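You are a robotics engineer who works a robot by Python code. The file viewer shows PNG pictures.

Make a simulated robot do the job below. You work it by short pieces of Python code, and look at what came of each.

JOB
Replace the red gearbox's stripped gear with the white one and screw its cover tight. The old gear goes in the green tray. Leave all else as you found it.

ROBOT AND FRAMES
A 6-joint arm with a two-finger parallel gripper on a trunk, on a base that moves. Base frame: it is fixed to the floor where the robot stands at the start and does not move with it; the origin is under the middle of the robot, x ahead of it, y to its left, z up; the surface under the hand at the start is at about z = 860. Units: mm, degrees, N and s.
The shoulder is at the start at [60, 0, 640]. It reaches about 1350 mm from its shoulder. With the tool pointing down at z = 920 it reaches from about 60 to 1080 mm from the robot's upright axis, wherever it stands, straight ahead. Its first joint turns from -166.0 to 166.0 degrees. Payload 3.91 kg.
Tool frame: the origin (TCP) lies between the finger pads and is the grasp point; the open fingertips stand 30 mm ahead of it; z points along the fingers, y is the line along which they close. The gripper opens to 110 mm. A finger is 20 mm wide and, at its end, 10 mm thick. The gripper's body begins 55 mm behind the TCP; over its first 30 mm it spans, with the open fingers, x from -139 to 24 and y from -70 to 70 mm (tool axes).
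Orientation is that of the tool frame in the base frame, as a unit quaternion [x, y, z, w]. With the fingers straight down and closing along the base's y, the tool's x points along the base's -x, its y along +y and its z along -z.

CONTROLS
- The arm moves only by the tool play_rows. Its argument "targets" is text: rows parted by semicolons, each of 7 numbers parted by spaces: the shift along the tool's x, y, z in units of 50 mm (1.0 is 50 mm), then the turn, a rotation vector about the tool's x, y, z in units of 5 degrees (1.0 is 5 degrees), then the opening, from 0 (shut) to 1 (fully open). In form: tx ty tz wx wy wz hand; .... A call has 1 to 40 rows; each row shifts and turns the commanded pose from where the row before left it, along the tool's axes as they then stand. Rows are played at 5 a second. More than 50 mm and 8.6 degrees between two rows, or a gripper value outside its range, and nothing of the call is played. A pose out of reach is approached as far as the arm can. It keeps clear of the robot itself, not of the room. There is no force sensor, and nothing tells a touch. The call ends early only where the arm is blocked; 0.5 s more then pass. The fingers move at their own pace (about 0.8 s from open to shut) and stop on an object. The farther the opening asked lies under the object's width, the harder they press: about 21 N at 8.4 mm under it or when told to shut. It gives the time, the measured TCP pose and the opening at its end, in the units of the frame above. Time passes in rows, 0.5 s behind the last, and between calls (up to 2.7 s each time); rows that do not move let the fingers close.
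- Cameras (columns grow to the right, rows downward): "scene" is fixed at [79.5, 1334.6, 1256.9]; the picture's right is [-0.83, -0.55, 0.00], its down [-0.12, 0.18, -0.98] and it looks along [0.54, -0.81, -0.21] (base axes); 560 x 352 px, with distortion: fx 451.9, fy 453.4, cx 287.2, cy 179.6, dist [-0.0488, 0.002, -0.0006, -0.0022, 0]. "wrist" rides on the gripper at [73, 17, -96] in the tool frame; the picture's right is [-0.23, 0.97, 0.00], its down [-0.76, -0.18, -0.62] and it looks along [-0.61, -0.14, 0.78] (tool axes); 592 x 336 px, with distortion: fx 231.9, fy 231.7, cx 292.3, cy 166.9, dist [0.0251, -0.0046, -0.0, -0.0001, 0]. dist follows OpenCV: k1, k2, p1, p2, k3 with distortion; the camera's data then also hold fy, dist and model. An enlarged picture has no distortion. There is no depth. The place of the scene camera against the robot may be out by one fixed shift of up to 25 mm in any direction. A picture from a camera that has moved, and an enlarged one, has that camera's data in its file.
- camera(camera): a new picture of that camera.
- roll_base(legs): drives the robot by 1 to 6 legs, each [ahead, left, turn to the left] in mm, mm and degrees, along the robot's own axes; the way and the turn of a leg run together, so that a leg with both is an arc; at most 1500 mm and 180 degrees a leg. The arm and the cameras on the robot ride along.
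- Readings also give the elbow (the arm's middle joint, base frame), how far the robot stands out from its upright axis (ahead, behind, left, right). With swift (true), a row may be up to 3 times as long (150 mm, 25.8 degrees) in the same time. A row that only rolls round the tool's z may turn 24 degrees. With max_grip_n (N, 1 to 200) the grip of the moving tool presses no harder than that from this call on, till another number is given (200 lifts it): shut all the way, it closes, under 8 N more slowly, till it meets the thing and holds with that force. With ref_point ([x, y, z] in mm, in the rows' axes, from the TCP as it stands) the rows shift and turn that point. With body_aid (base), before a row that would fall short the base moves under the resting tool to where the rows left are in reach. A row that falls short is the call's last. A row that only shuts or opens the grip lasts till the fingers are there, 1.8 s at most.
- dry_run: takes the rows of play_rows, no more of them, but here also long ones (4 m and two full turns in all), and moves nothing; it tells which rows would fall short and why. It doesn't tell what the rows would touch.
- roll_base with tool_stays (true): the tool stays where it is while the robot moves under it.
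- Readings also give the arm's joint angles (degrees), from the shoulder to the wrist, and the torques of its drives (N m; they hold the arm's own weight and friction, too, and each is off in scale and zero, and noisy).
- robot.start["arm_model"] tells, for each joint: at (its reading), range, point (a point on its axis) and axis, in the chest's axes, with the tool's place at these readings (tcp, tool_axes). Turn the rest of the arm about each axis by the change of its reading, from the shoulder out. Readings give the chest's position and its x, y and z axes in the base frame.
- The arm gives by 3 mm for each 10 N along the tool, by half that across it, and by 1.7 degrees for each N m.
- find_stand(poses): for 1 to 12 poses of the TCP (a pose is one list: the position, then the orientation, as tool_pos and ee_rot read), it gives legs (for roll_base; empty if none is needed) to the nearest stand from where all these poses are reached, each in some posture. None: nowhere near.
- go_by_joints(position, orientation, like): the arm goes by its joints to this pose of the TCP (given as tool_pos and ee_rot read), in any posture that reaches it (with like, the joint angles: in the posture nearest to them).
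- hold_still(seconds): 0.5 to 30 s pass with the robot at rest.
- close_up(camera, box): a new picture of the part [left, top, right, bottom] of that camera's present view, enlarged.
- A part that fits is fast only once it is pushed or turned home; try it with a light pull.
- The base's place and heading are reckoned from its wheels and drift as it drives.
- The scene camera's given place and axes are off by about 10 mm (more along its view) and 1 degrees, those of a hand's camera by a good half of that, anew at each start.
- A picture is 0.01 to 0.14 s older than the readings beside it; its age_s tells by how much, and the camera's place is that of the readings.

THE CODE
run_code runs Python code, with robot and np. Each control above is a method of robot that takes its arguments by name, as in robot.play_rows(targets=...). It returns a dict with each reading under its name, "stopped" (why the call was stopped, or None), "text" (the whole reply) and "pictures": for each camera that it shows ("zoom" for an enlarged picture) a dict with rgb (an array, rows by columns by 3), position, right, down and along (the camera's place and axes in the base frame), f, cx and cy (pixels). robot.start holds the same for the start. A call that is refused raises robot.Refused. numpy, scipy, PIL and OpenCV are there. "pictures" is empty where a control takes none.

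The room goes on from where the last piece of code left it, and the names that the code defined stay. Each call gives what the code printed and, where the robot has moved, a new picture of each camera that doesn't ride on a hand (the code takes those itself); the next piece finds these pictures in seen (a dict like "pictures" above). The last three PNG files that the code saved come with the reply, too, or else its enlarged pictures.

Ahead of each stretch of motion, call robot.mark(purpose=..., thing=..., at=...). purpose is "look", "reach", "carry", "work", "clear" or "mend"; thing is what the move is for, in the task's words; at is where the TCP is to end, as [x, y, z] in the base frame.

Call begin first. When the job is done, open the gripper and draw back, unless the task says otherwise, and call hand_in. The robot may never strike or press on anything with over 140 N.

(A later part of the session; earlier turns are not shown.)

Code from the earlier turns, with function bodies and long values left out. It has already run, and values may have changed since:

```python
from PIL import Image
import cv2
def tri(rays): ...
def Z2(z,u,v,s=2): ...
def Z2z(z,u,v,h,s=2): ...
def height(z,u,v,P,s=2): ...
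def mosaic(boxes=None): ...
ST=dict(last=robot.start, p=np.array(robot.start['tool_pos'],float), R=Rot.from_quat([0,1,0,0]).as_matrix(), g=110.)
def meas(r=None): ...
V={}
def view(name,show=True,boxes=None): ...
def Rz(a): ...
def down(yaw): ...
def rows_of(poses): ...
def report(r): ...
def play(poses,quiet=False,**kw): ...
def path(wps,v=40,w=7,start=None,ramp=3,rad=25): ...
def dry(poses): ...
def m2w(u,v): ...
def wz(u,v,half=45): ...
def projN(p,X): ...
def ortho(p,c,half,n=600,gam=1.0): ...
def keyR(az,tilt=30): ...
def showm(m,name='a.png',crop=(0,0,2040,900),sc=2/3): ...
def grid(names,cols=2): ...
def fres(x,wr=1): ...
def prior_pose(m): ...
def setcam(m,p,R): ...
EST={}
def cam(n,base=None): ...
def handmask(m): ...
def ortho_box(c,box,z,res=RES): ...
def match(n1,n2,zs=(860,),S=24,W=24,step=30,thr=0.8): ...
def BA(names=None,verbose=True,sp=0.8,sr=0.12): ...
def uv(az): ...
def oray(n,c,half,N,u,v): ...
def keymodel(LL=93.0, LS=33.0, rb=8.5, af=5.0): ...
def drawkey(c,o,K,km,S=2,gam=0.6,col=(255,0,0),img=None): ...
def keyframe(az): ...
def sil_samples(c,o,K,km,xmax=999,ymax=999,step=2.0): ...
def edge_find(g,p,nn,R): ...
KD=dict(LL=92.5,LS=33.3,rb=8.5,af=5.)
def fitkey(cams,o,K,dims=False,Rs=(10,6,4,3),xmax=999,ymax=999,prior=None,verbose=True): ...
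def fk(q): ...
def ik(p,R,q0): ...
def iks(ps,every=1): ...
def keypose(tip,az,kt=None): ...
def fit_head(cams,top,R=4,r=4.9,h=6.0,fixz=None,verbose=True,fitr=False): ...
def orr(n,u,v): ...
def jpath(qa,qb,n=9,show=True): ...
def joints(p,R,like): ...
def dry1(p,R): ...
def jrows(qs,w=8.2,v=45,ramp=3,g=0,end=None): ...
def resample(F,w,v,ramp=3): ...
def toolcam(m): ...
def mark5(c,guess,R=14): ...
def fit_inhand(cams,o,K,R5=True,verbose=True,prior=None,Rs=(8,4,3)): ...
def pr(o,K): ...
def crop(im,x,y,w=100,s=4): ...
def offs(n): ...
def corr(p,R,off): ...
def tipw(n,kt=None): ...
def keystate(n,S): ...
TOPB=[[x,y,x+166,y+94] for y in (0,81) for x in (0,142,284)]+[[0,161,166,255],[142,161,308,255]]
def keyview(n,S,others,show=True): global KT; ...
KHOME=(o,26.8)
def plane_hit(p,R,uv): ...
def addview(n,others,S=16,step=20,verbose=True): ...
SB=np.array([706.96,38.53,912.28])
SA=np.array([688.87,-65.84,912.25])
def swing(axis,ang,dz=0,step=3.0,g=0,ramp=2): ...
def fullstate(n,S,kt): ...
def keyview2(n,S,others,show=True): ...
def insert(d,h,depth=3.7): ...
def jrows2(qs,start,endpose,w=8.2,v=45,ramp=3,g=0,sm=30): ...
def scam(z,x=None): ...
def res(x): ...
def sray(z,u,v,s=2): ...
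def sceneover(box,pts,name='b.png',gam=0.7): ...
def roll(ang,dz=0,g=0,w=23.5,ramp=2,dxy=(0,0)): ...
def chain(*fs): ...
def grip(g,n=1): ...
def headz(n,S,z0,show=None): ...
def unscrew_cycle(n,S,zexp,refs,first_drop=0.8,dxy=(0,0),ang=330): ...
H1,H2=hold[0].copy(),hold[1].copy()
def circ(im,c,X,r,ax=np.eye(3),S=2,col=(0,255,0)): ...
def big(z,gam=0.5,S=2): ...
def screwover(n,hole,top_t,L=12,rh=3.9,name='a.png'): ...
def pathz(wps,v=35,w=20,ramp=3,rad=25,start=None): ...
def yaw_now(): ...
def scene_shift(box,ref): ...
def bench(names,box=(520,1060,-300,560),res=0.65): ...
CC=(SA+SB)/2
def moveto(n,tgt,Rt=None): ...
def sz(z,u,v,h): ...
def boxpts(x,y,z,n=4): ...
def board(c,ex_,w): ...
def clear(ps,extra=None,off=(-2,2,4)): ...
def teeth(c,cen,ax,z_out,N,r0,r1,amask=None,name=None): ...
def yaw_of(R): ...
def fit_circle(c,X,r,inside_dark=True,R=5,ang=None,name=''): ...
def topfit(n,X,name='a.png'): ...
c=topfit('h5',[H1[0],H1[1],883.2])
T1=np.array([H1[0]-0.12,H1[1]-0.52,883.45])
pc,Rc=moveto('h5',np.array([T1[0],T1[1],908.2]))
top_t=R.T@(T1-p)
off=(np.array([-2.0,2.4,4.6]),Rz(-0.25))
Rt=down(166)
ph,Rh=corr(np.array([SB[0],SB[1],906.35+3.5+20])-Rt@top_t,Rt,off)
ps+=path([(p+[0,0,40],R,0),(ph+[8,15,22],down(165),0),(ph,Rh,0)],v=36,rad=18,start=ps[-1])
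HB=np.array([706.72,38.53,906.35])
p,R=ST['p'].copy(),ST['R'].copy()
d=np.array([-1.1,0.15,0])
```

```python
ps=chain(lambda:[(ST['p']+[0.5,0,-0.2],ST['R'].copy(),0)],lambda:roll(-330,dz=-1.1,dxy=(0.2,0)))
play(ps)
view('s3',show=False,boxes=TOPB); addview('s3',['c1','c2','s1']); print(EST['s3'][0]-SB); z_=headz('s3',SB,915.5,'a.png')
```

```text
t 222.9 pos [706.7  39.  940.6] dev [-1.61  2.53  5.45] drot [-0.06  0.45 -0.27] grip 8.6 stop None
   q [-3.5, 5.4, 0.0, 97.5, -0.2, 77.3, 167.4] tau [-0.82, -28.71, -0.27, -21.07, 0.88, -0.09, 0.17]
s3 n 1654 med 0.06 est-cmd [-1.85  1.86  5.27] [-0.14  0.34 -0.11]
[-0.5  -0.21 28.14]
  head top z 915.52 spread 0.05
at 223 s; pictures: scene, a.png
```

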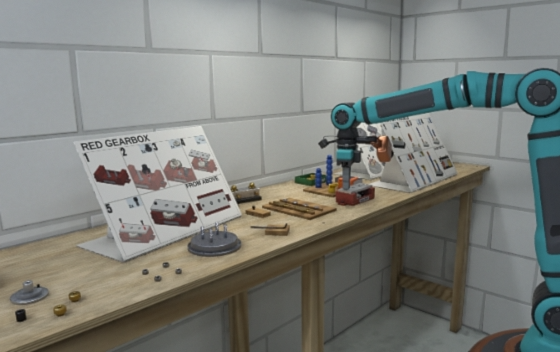

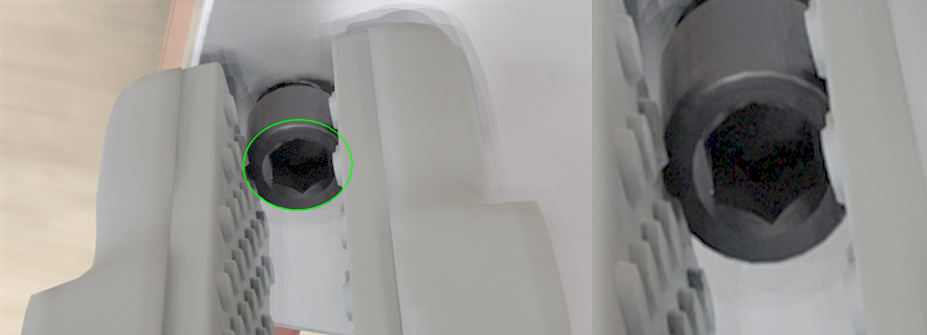

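```python
def screw_cycle(n,prev,S,ztop,refs,ang=330,back=None):
    back=back or ang
    e=EST[prev][0]; want=max(ztop-5.2,906.35+0.8+min(ang/360,max(ztop-912.4,0)))+30
    dxy=np.clip((S-e)[:2]*0.7,-0.6,0.6); dz=-min(ang/360,max(ztop-912.4,0))
    ps=chain(lambda:grip(15),lambda:roll(back,dz=want-e[2],g=15,dxy=dxy),lambda:grip(0,1),lambda:roll(-ang,dz=dz))
    play(ps,quiet=True); print('t',ST['last']['time_s'],'grip',ST['last']['gripper_width'],'tau7',ST['last']['joint torques'][6])
    view(n,show=False,boxes=TOPB); addview(n,refs)
    print('  tcp-axis',(EST[n][0]-S)[:2],'tips z',round(EST[n][0][2]-30,2),'expected top',round(ztop+dz,2))
    return headz(n,S,ztop+dz,'a.png')
prev='s3'
for i in range(3):
    n='s%d'%(4+i); z2=screw_cycle(n,prev,SB,z_,['c2','s3']); prev=n
    ok=abs(z_-z2-0.917)<0.3; z_=z2
    if not ok: break
```

```text
t 230.9 grip 8.8 tau7 0.25
s4 n 1616 med 0.07 est-cmd [-2.58  1.67  4.17] [-0.15  0.25 -0.4 ]
  tcp-axis [-0.88 -0.25] tips z 908.31 expected top 914.6
  head top z 914.62 spread 0.04
t 239.3 grip 8.6 tau7 0.11
s5 n 1613 med 0.08 est-cmd [-2.96  1.5   4.07] [-0.05  0.33 -0.35]
  tcp-axis [-0.66 -0.25] tips z 908.41 expected top 913.7
  head top z 913.7 spread 0.05
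t 247.5 grip 8.9 tau7 0.16
s6 n 1468 med 0.07 est-cmd [-3.34  1.33  3.05] [-0.07  0.27 -0.35]
  tcp-axis [-0.58 -0.24] tips z 906.56 expected top 912.78
  head top z 912.64 spread 0.09
at 248 s; pictures: scene, a.png
```

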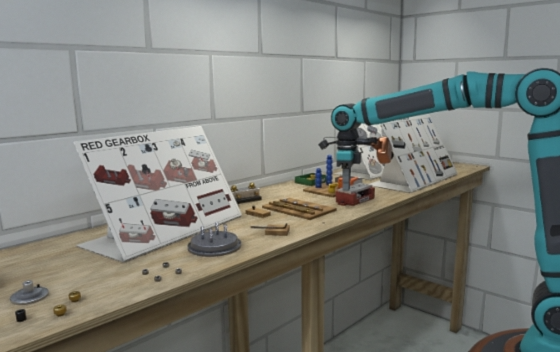

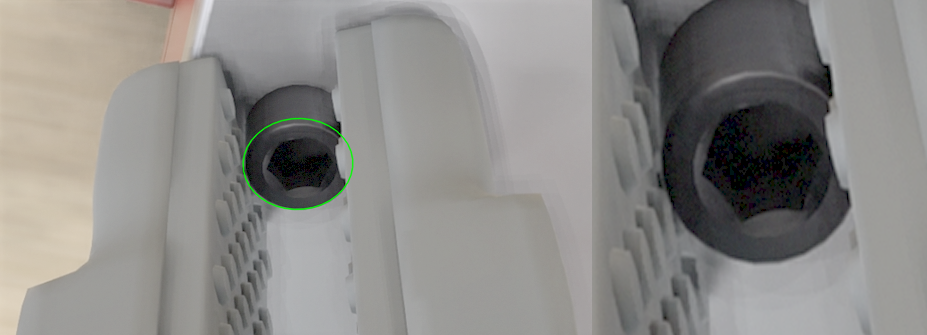

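```python
def hexphase(c,S,z,name=None,gam=0.45):
    """phase (mod 60) of the socket's corners, from the dark hexagon's far rim"""
    th=np.arange(0,360,1.0); rr=np.linspace(2.2,3.4,49); t=np.radians(th); out=[]
    X=np.zeros((49,360,3)); X[...,0]=S[0]+rr[:,None]*np.cos(t); X[...,1]=S[1]+rr[:,None]*np.sin(t); X[...,2]=z-0.45
    im=ortho(c,[S[0],S[1],z-0.25],6,n=480,gam=gam)
    for a in range(0,360,10):
        e=np.array([-np.sin(np.radians(a)),-np.cos(np.radians(a))]); cv2.line(im,tuple((239.5+e*(150 if a%30==0 else 165)).astype(int)),tuple((239.5+e*180).astype(int)),(255,0,0),1,cv2.LINE_AA)
        if a%30==0: cv2.putText(im,str(a),tuple((239.5+e*205+[-12,4]).astype(int)),0,0.4,(255,255,0),1)
    return im
z2=screw_cycle('s7','s6',SB,z_,['c2','s3'],ang=190)
Image.fromarray(np.hstack([hexphase(cam('s5_h'),SB,913.7),hexphase(cam('s6_h'),SB,z_),hexphase(cam('s7_h'),SB,z2)])).save('b.png')
```

```text
t 253.4 grip 8.5 tau7 0.29
s7 n 1660 med 0.08 est-cmd [-3.69  1.15  2.93] [ 0.19  0.04 -0.16]
  tcp-axis [-0.52 -0.25] tips z 907.08 expected top 912.4
  head top z 912.45 spread 0.08
at 253 s; pictures: scene, a.png, b.png
```

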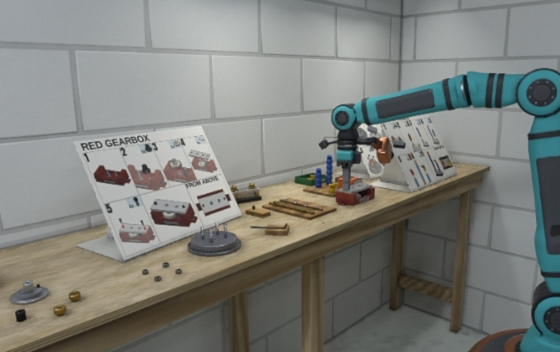

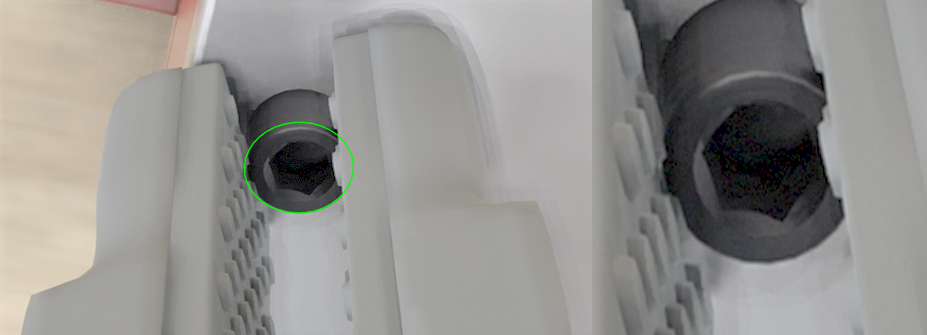

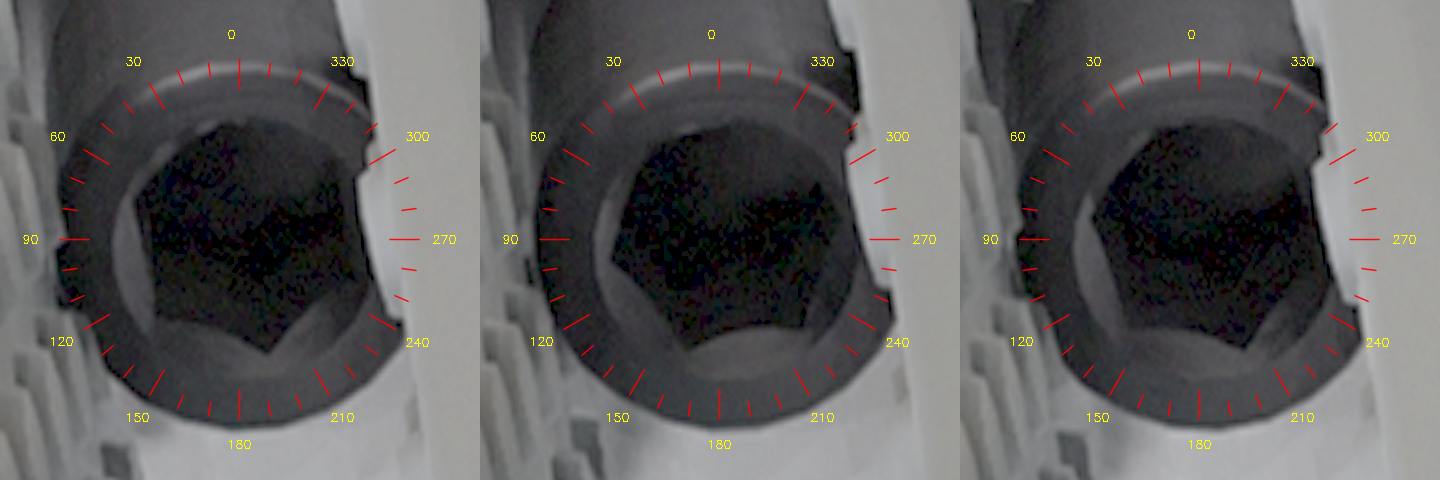

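```python
p,R=ST['p'].copy(),ST['R'].copy(); off=np.array([-2.9,0.9,2.5]); hov=np.array([H2[0],H2[1],919.])-off
y0=yaw_of(R); print(y0); dy=152.2-y0
robot.mark(purpose='reach',thing='right cover screw in the holder',at=[H2[0],H2[1],908])
ps=[(p,R,16)]
ps+=pathz([(p+[0,0,22],0,16),(p+[20,28,45],45,16),(hov+[-25,-35,50],dy-15,16),(hov,dy,16)],v=33,w=22,start=ps[-1],rad=18)
clear(ps,off=off); play(ps,swift=True)
view('h7',show=False); addview('h7',['h1','h3','h5','k1'],S=20); p,R=EST['h7']; print(p-H2)
c=topfit('h7',[H2[0],H2[1],883.45])
Image.fromarray(ortho(c,[H2[0],H2[1],883.45],9,n=540,gam=0.5)).save('a.png')
```

```text
-163.75000356399184
clearance {'hoses': (158, 3), 'liner': (305, 5), 'red': (17, 19), 'tall': (124, 6), 'short': (109, 6), 'back': (149, 19), 'right': (860, 3)}
t 259.0 pos [895.3 291.1 918.1] dev [-2.79  1.21  1.6 ] drot [-0.17  0.28 -0.08] grip 15.4 stop None
   q [-19.3, 29.3, 0.0, 65.9, -0.1, 84.8, -132.8] tau [1.22, -55.88, 0.38, -22.87, 0.34, 0.3, 0.29]
h7 n 1062 med 0.13 est-cmd [-3.55  1.75  2.23] [-0.19  0.3  -0.02]
[-0.65  0.85 45.57]
at 259 s; pictures: scene, a.png
```

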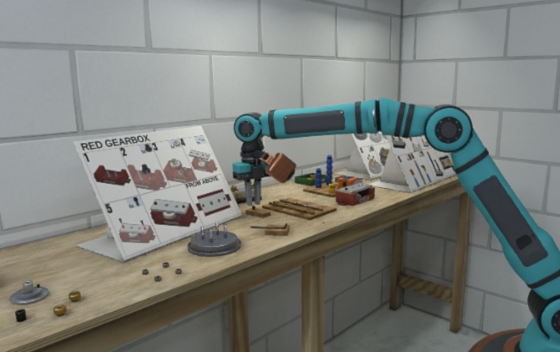

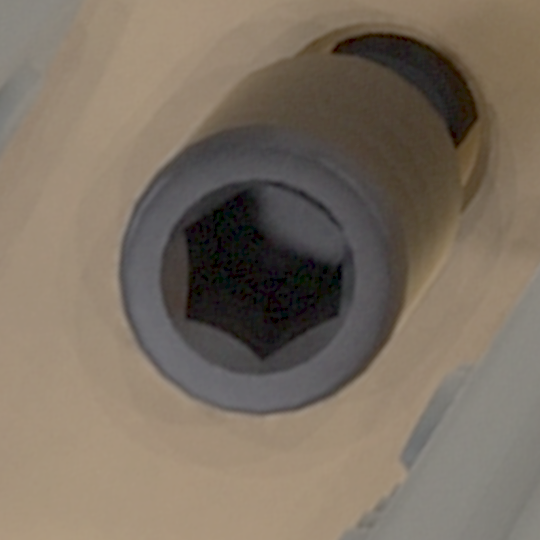

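```python
T2=np.array([H2[0]-0.25,H2[1]+0.38,883.45]); pc,Rc=moveto('h7',np.array([T2[0],T2[1],908.2]))
play(chain(lambda:path([(pc,Rc,15)],v=5,ramp=2),lambda:grip(15,1),lambda:grip(0,1)))
view('h8',show=False,boxes=TOPB); addview('h8',['h7','h3']); p,R=EST['h8']; top_t=R.T@(T2-p); print('top in tool',top_t)
p,R=ST['p'].copy(),ST['R'].copy(); off=(np.array([-3.8,1.7,3.3]),Rz(-0.25))
Rt=down(158); ph,Rh=corr(np.array([SA[0],SA[1],906.35+3.5+20])-Rt@top_t,Rt,off)
robot.mark(purpose='carry',thing='right cover screw to its hole',at=[SA[0],SA[1],943])
ps=[(p+[0,0,z],R,0) for z in(2,7,14)]
ps+=path([(p+[-4,-4,45],R,0),(ph+[8,15,28],down(157),0),(ph,Rh,0)],v=38,rad=18,start=ps[-1])
clear(ps); play(ps)
view('r1',show=False); addview('r1',['d2','c3','e1','s1'])
hb=fit_circle(cam('s1'),[SA[0],SA[1],906.35],3.95,R=2.5,name='A by s1')
HA=np.array([688.6,-65.8,906.35]); screwover('r1',HA,top_t,L=14)
p,R=EST['r1']; z=sceneover([348,172,378,191],[p+R@(top_t+[0,0,20]),p+R@top_t,HA])
```

```text
t 260.5 pos [895.9 292.1 908.8] dev [-2.6   2.67  2.83] drot [-0.   -0.    0.03] grip 9.0 stop None
   q [-19.3, 29.3, 0.0, 67.1, 0.0, 83.3, -132.9] tau [0.38, -57.05, 0.13, -22.22, 0.43, 0.26, 0.19]
h8 n 499 med 0.12 est-cmd [-3.03  1.78  2.74] [-0.    0.03 -0.03]
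top in tool [-0.44  0.27 25.26]
clearance {'hoses': (99, 16), 'liner': (234, 16), 'red': (12, 0), 'tall': (100, 16), 'short': (131, 16), 'back': (148, 2), 'right': (805, 16)}
t 265.2 pos [688.3 -64.7 954.4] dev [-4.88  2.76  2.59] drot [ 0.06  0.34 -0.4 ] grip 9.0 stop None
   q [5.9, 3.7, 0.0, 98.1, 0.2, 78.4, -163.9] tau [0.79, -30.93, 0.03, -21.51, 0.28, 0.3, 0.22]
r1 n 1554 med 0.06 est-cmd [-4.63  2.14  2.26] [ 0.18  0.28 -0.35]
   A by s1 [688.79 -65.55 906.35] r 3.34 n 58 med 0.011
  tip-hole [-0.78  0.54  2.46]
at 265 s; pictures: scene, a.png, b.png
```

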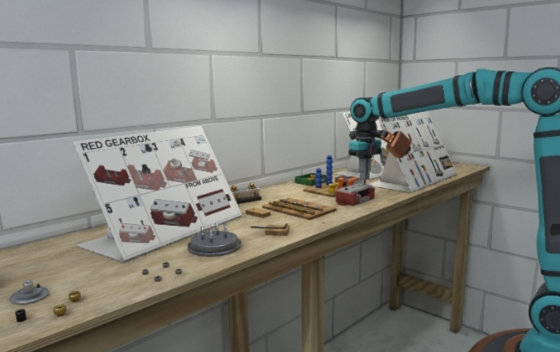

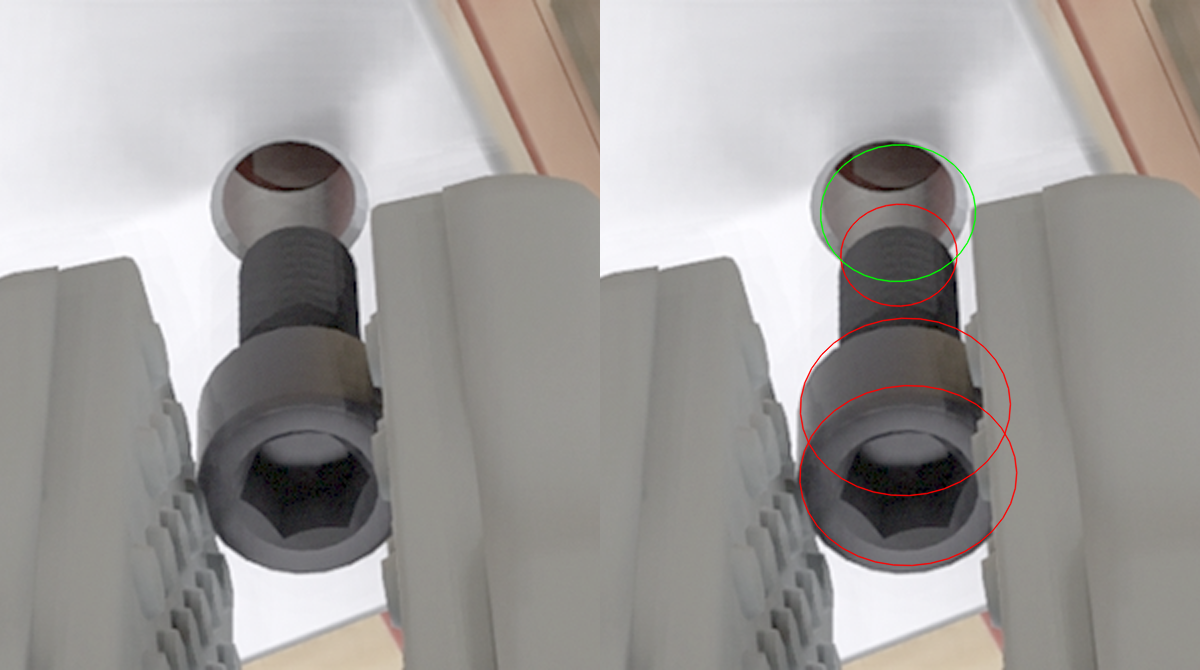

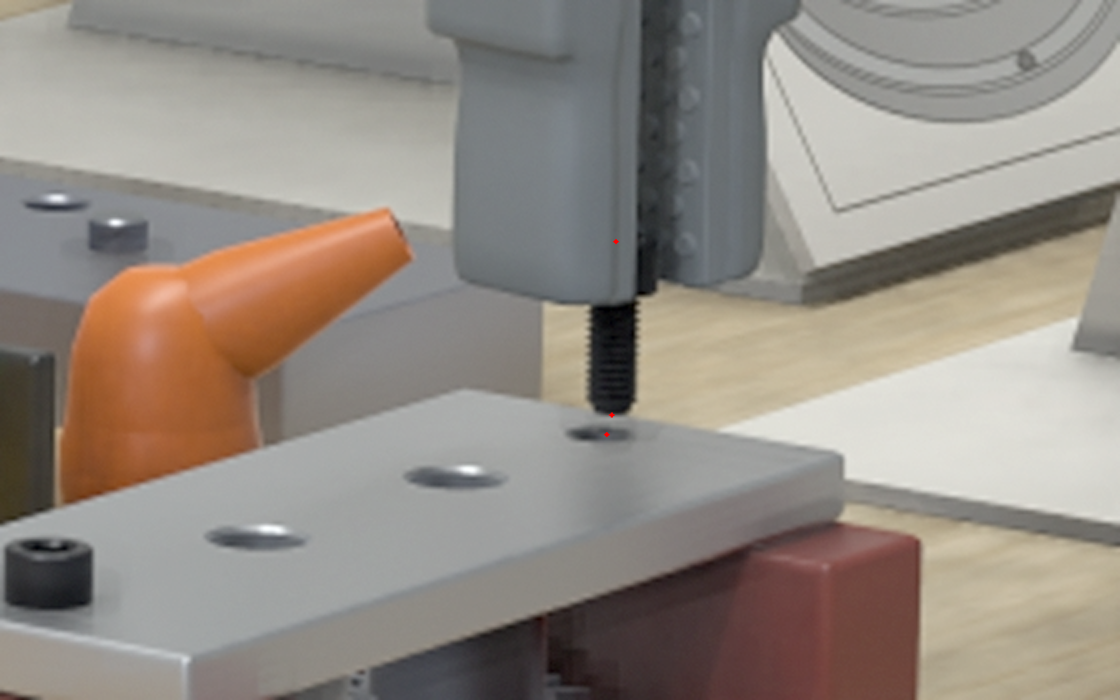

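```python
p,R=ST['p'].copy(),ST['R'].copy(); d=np.array([1.3,-0.4,0])
robot.mark(purpose='work',thing='screw in the right cover screw',at=[SA[0],SA[1],938])
play([(p+d*f+[0,0,-z],R,0) for z,f in((0.5,.6),(1.3,1),(2.4,1),(4,1),(6.2,1),(8.6,1),(10.8,1),(12.2,1),(12.9,1))])
view('r2',show=False,boxes=TOPB); addview('r2',['r1','d2']); print(EST['r2'][0]-SA); z_=headz('r2',SA,916.5,'a.png')
```

```text
t 267.3 pos [690.3 -66.  943.1] dev [-4.18  1.86  4.19] drot [ 0.18  0.32 -0.4 ] grip 9.0 stop None
   q [5.9, 4.0, 0.0, 98.9, 0.1, 77.3, -163.9] tau [-0.31, -29.13, 0.92, -21.5, 0.97, 0.18, 0.18]
r2 n 1374 med 0.06 est-cmd [-4.73  1.97  4.25] [ 0.17  0.26 -0.33]
[ 0.87 -0.05 30.91]
  head top z 918.48 spread 0.12
at 267 s; pictures: scene, a.png
```

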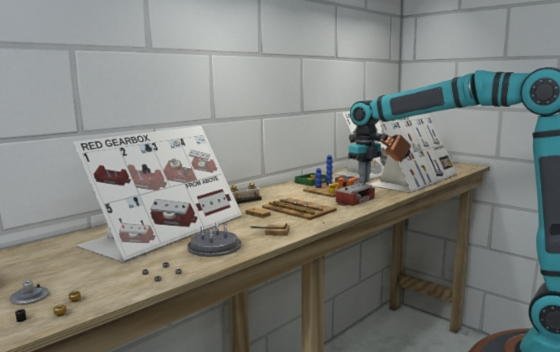

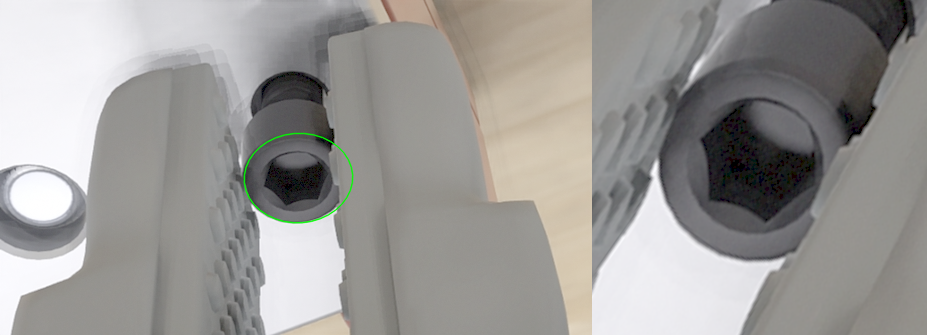

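```python
ps=chain(lambda:[(ST['p']+[-0.1,-0.4,0.4],ST['R'].copy(),0)],lambda:roll(-110,dz=-0.3,dxy=(-0.4,0.1),w=15))
play(ps)
view('r3',show=False,boxes=TOPB); addview('r3',['e1','e7','g1','d2']); print(EST['r3'][0]-SA); z_=headz('r3',SA,917,'a.png')
```

```text
t 269.7 pos [688.  -67.1 942.8] dev [-5.98  1.06  3.79] drot [0.02 0.51 0.16] grip 9.0 stop None
   q [5.9, 4.0, 0.0, 99.0, -0.1, 77.4, -54.3] tau [-2.1, -27.31, 0.23, -24.91, 1.71, -1.83, 0.05]
r3 n 265 med 0.24 est-cmd [-4.33  1.96  3.42] [-0.21  1.03  0.05]
[ 0.78 -0.35 30.18]
  head top z 918.41 spread 0.19
at 270 s; pictures: scene, a.png
```

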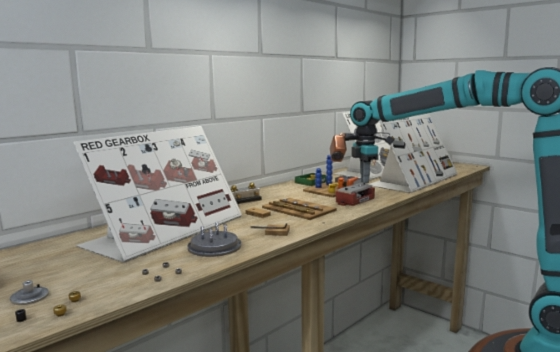

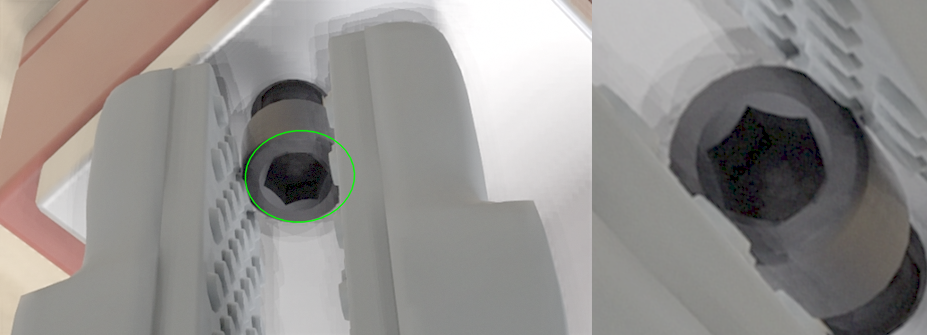

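```python
robot.mark(purpose='mend',thing='right cover screw',at=[SA[0],SA[1],942])
play([(ST['p'].copy(),ST['R'].copy(),16)]*2)
view('r4',show=False); addview('r4',['e1','e7','g1','d2','start','gb1']); print(EST['r4'][0]-SA); z_=headz('r4',SA,917.5,'a.png')
z=sceneover([348,172,378,191],[[SA[0],SA[1],918.35],[SA[0],SA[1],906.35]])
Image.fromarray(ortho(cam('r4'),[CC[0],CC[1],906.35],75,n=900,gam=0.8)).save('c.png')
```

```text
t 270.5 pos [691.1 -64.9 942.7] dev [-2.88  3.26  3.69] drot [0.31 0.14 0.16] grip 16.1 stop None
   q [6.0, 4.0, 0.0, 98.9, 0.2, 77.1, -54.3] tau [1.35, -30.81, -0.72, -22.63, 0.63, 0.1, 0.17]
r4 n 1058 med 0.07 est-cmd [-2.68  3.09  3.88] [0.21 0.17 0.03]
[ 2.43  0.77 30.64]
  head top z 916.06 spread 0.04
at 271 s; pictures: scene, a.png, b.png, c.png
```

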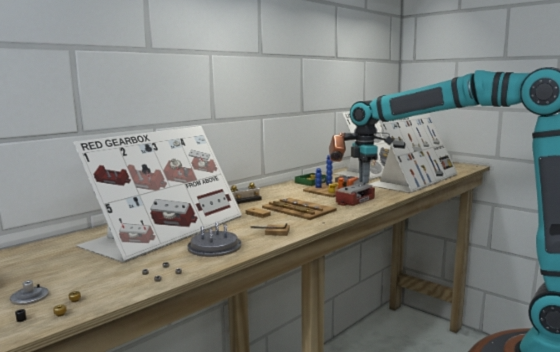

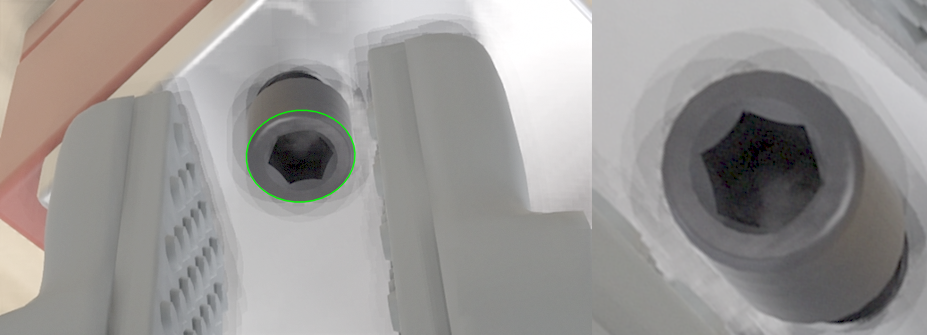

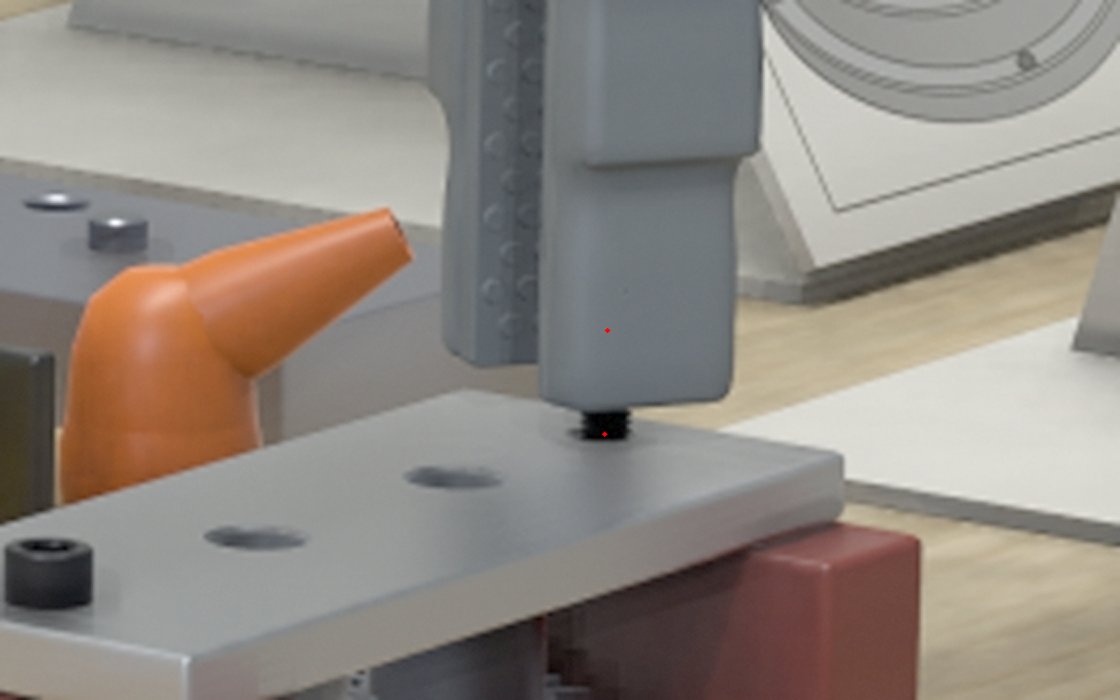

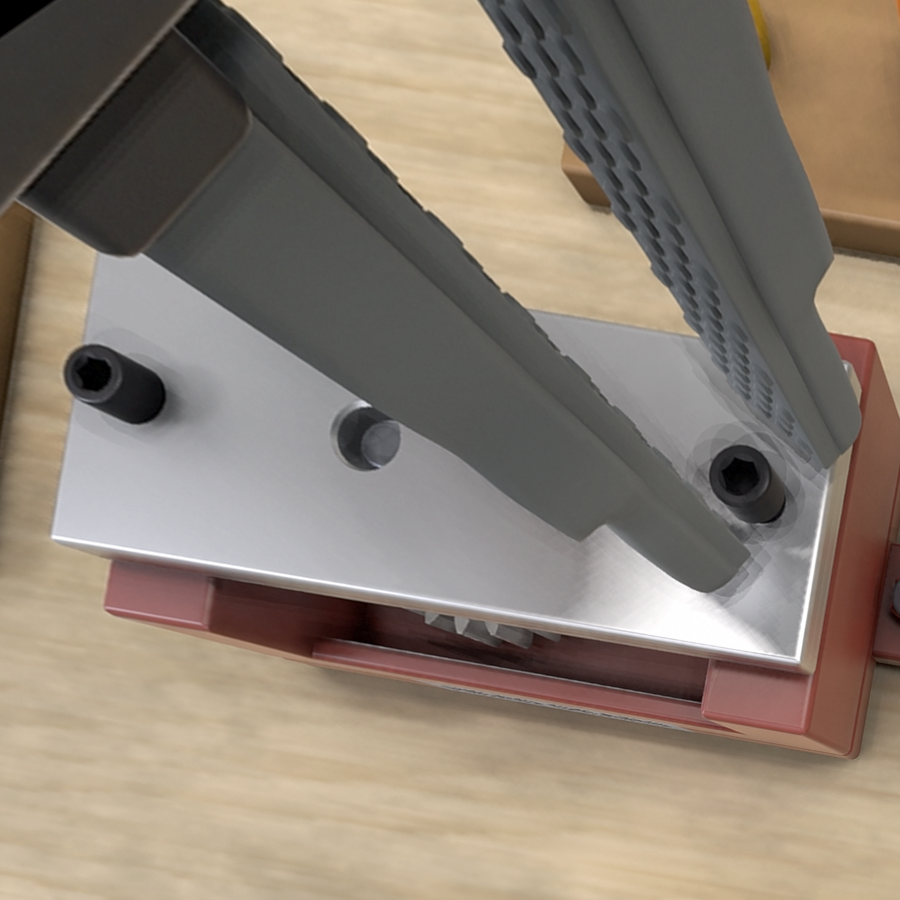

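```python
e=EST['r4'][0]
play(roll(110,dz=940.9-e[2],g=16,dxy=(SA-e)[:2]))
view('r5',show=False,boxes=TOPB); addview('r5',['r1','d2']); e=EST['r5'][0]; print(e-SA); z_=headz('r5',SA,916.2,'b.png')
robot.mark(purpose='work',thing='screw in the right cover screw',at=[SA[0],SA[1],938])
d=np.r_[(SA-e)[:2],0]; pre_=[(ST['p']+d,ST['R'].copy(),16)]*2 if np.linalg.norm(d)>0.5 else grip(16)
ps=chain(lambda:pre_,lambda:grip(0,1),lambda:roll(-330,dz=-1.2))
play(ps)
view('r6',show=False,boxes=TOPB); addview('r6',['d1','c1','s3']); print(EST['r6'][0]-SA); z2=headz('r6',SA,915.4,'a.png')
```

```text
t 272.3 pos [688.1 -65.9 941. ] dev [-3.45  3.03  3.98] drot [ 0.4   0.27 -0.26] grip 16.1 stop None
   q [6.1, 3.7, 0.0, 99.4, 0.3, 76.8, -164.2] tau [0.1, -30.07, -0.69, -21.86, 0.19, 0.32, 0.07]
r5 n 1309 med 0.05 est-cmd [-3.76  2.49  3.64] [ 0.36  0.09 -0.27]
[-1.08 -0.59 28.41]
  head top z 916.4 spread 0.09
t 277.0 pos [688.9 -65.6 939.5] dev [-3.73  2.73  3.68] drot [ 0.21  0.24 -0.45] grip 8.8 stop None
   q [6.0, 3.9, 0.0, 99.4, 0.1, 76.8, 166.1] tau [0.94, -29.07, 0.47, -23.43, 0.35, -0.46, 0.38]
r6 n 1125 med 0.05 est-cmd [-4.21  2.26  3.68] [ 0.14  0.22 -0.35]
[-0.45 -0.24 27.25]
  head top z 915.52 spread 0.08
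at 277 s; pictures: scene, b.png, a.png
```

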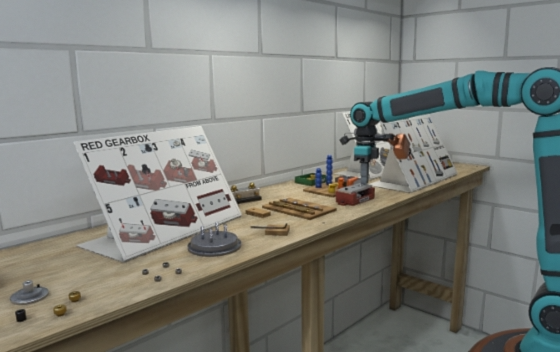

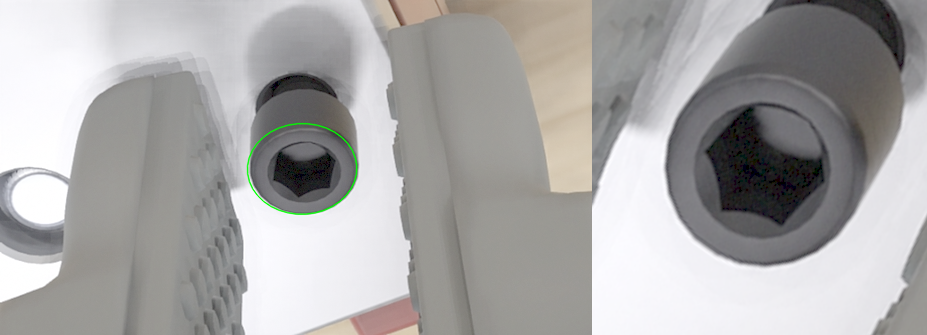

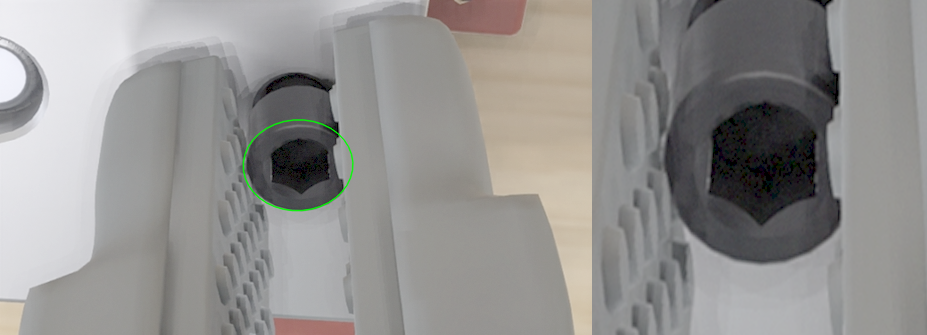

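```python
def screw_cycle(n,prev,S,ztop,refs,ang=330,back=None):
    back=back or ang
    e=EST[prev][0]; want=max(ztop-5.0,906.35+1.3+min(ang/360,max(ztop-912.4,0)))+30
    dxy=np.clip((S-e)[:2]*0.7,-0.6,0.6); dz=-min(ang/360,max(ztop-912.4,0))
    ps=chain(lambda:grip(15),lambda:roll(back,dz=want-e[2],g=15,dxy=dxy),lambda:grip(0,1),lambda:roll(-ang,dz=dz))
    play(ps,quiet=True); print('t',ST['last']['time_s'],'grip',ST['last']['gripper_width'],'tau',ST['last']['joint torques'])
    view(n,show=False,boxes=TOPB); addview(n,refs)
    print('  tcp-axis',(EST[n][0]-S)[:2],'tips z',round(EST[n][0][2]-30,2),'expected top',round(ztop+dz,2))
    return headz(n,S,ztop+dz,'a.png')
prev='r6'; z_=z2; ok=True
for i in range(3):
    n='r%d'%(7+i); z2=screw_cycle(n,prev,SA,z_,['d1','r6']); prev=n
    ok=abs(z_-z2-0.917)<0.3; z_=z2
    if not ok: break
if ok:
    z2=screw_cycle('r10',prev,SA,z_,['d1','r6'],ang=190)
    Image.fromarray(np.hstack([hexphase(cam('r8_h'),SA,913.7),hexphase(cam('r9_h'),SA,z_),hexphase(cam('r10_h'),SA,z2)])).save('b.png')
```

```text
t 285.2 grip 8.6 tau [-0.11, -28.65, 0.66, -23.06, 0.83, -0.06, 0.21]
r7 n 1326 med 0.06 est-cmd [-4.63  2.27  3.72] [-0.19  0.16 -0.15]
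  tcp-axis [-0.56 -0.06] tips z 909.64 expected top 914.6
  head top z 914.73 spread 0.08
t 293.5 grip 8.5 tau [0.04, -29.52, 0.0, -21.71, 0.66, -0.5, 0.18]
r8 n 1327 med 0.06 est-cmd [-5.08  2.09  3.35] [-0.04  0.22 -0.24]
  tcp-axis [-0.61 -0.2 ] tips z 908.44 expected top 913.82
  head top z 913.72 spread 0.09
t 301.7 grip 9.0 tau [0.01, -27.48, 0.81, -20.79, 0.92, 0.32, 0.26]
r9 n 1228 med 0.05 est-cmd [-5.37  2.05  2.51] [-0.15  0.21 -0.17]
  tcp-axis [-0.48 -0.1 ] tips z 906.97 expected top 912.8
  head top z 912.82 spread 0.09
t 307.5 grip 8.5 tau [-0.18, -29.72, 0.1, -22.18, 0.6, 0.05, 0.07]
r10 n 1237 med 0.05 est-cmd [-5.48  1.95  2.15] [ 0.09  0.23 -0.25]
  tcp-axis [-0.25 -0.13] tips z 907.28 expected top 912.4
  head top z 912.44 spread 0.1
at 308 s; pictures: scene, a.png, b.png
```

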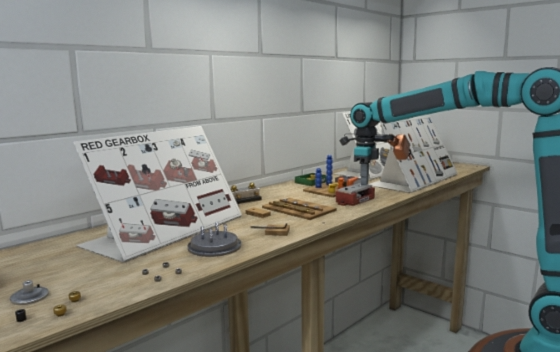

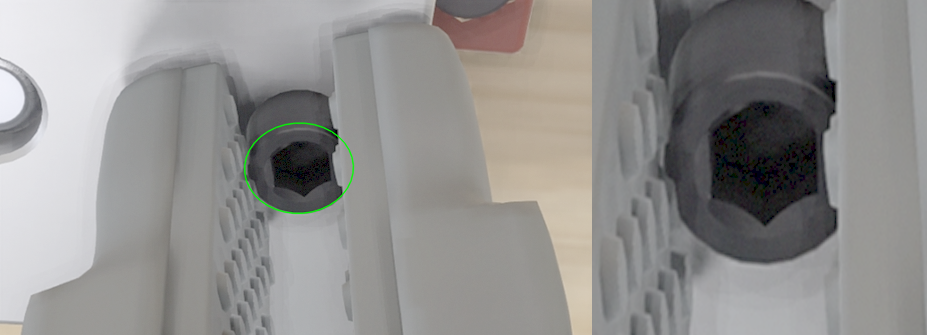

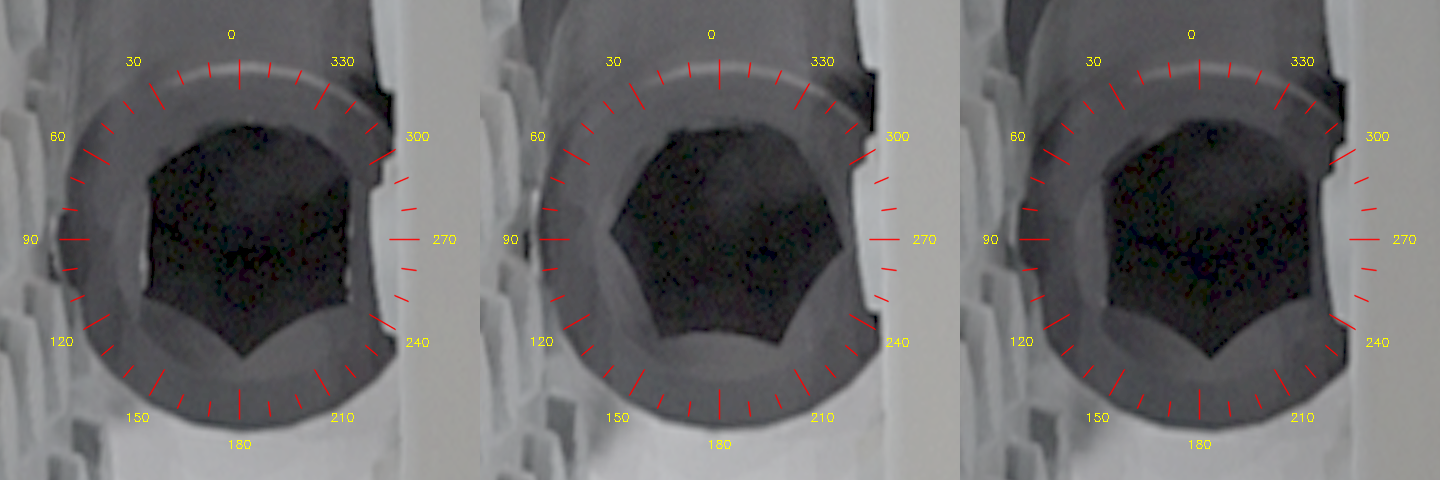

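```python
p,R=ST['p'].copy(),ST['R'].copy(); off=(np.array([-4.8,2.0,2.0]),np.eye(3))
KH=KHOME[0]+[0,0.3,0]; RK=keyR(26.8,30); G=KH+63.5*uv(26.8); TG=G-22.2*RK[:,2]
pre=TG-30*RK[:,2]-off[0]
robot.mark(purpose='reach',thing='hex key',at=list(TG))
ps=[(p,R,16)]
ps+=path([(p+[0,0,25],R,16),(p+[12,70,60],down(-135),16),([738,220,1005],down(-50),15),([748,420,990],keyR(20,22),14),(pre-18*RK[:,2],RK,13),(pre,RK,13)],v=33,w=13,rad=25,start=ps[-1])
clear(ps,off=off[0]); iks(ps,4); play(ps,swift=True)
view('k5',show=False); addview('k5',['k1','k2','k3','k4'],S=20)
o,K=fit_inhand([cam('k5')],KH,keyframe(26.8),Rs=(16,8,4,3),prior=lambda o,K:np.array([(o[2]-KHOME[0][2])*20,K[2,0]*300,K[2,1]*300])); print(o,np.degrees(np.arctan2(K[1,0],K[0,0])))
Image.fromarray(drawkey(cam('k5'),o,K,keymodel(**KD),S=1)[:700,600:1400]).save('b.png')
```

```text
clearance {'hoses': (97, 0), 'liner': (247, 0), 'red': (77, 21), 'tall': (90, 0), 'short': (110, 0), 'back': (254, 13), 'right': (790, 2)}
0 [694. -68. 935.] [  6.   5.   0.  99.   0.  76. 166.] dq 1.0 wrist [ 694.  -68. 1140.] 
4 [704. -13. 988.] [  1.   5.   0.  94.   0.  82. 142.] dq 11.0 wrist [ 703.  -13. 1193.] 
8 [ 722.  112. 1000.] [-10.   8.   0.  89.   0.  84. 102.] dq 10.0 wrist [ 722.  112. 1205.] 
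12 [ 739.  242. 1003.] [-20.  13.   0.  82.  -2.  87.  63.] dq 9.0 wrist [ 741.  251. 1208.] 
16 [746. 372. 994.] [-33.  21.   0.  73. -16.  93.  30.] dq 9.0 wrist [ 734.  432. 1189.] 
20 [757. 451. 929.] [-40.  26.   0.  74. -29.  88.  16.] dq 2.0 wrist [ 710.  542. 1106.] 
21 [759. 446. 919.] [-39.  26.   0.  75. -29.  87.  16.] dq 1.0 wrist [ 713.  538. 1097.] 
t 313.4 pos [755.7 449.5 922.6] dev [-3.4   3.46  3.21] drot [-0.08  0.29 -0.19] grip 13.5 stop None
   q [-39.8, 25.2, 0.0, 75.1, -29.1, 87.6, 16.5] tau [2.21, -52.24, 0.04, -22.62, -0.4, 0.13, 0.15]
k5 n 1501 med 0.06 est-cmd [-3.24  1.79  2.35] [-0.14  0.33 -0.26]
  n 61 med 0.09 bias -0.22
[708.59 397.64 876.19] 26.583091949658243
at 313 s; pictures: scene, b.png
```

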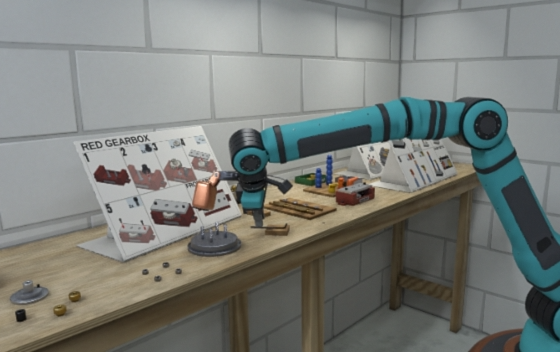

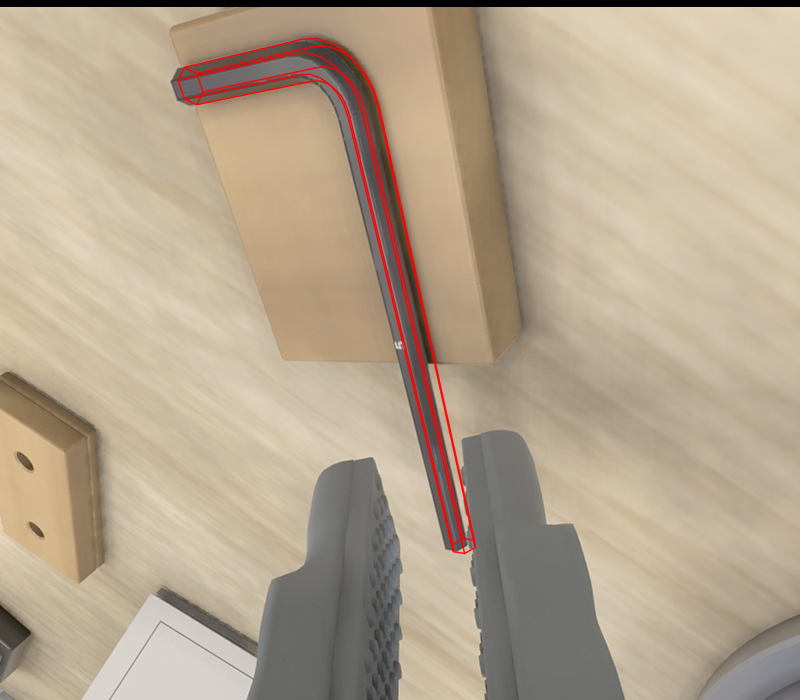

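```python
flat=lambda o,K:np.array([(o[2]-KHOME[0][2])*20,K[2,0]*300,K[2,1]*300])
o,K,_=fitkey([cam('k5')],KHOME[0],keyframe(26.8),Rs=(5,4,3),prior=flat); kaz=np.degrees(np.arctan2(K[1,0],K[0,0])); print(o,kaz)
Image.fromarray(drawkey(cam('k5'),o,K,keymodel(**KD),S=1)[:700,600:1400]).save('a.png')
assert np.linalg.norm(o-KHOME[0])<1.2
RK=keyR(kaz,30); G=o+63.7*uv(kaz); TG=G-22.0*RK[:,2]; pc,Rc=moveto('k5',TG,RK)
play(chain(lambda:path([(pc-10*RK[:,2],Rc,12),(pc,Rc,11)],v=10,w=4,ramp=2),lambda:grip(11,1),lambda:grip(0,1)))
KGRASP=(TG,RK); KO=o.copy()
view('k6',show=False); addview('k6',['k2','k3','k5']); p,R=EST['k6']; print(p-TG)
o,K=fit_inhand([cam('k6')],KO,K,prior=flat,Rs=(4,3,3)); KT=dict(o=R.T@(o-p),K=R.T@K); print(o,KT)
Image.fromarray(drawkey(cam('k6'),o,K,keymodel(**KD),S=1)[:700,600:1400]).save('b.png')
```

```text
n 115 med 0.15 sd [0.02 0.04 0.03 0.07 0.03 0.04]
[709.5  395.88 876.18] 26.51837820920657
t 315.3 pos [761.5 434.9 896.5] dev [-3.33  2.52  3.63] drot [-0.04  0.3  -0.18] grip 4.1 stop None
   q [-38.8, 25.0, 0.0, 78.1, -29.4, 84.4, 17.3] tau [1.3, -51.49, -0.22, -22.77, -0.46, 0.21, 0.21]
k6 n 1029 med 0.06 est-cmd [-3.09  2.13  2.74] [-0.16  0.38 -0.26]
[0.15 0.34 0.39]
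  n 92 med 0.08 bias -0.77
[709.28 396.16 876.18] {'o': array([64.05,  0.32, 22.32]), 'K': array([[-1.  ,  0.01, -0.  ],
       [-0.01, -0.86,  0.5 ],
       [ 0.  ,  0.5 ,  0.86]])}
at 315 s; pictures: scene, a.png, b.png
```

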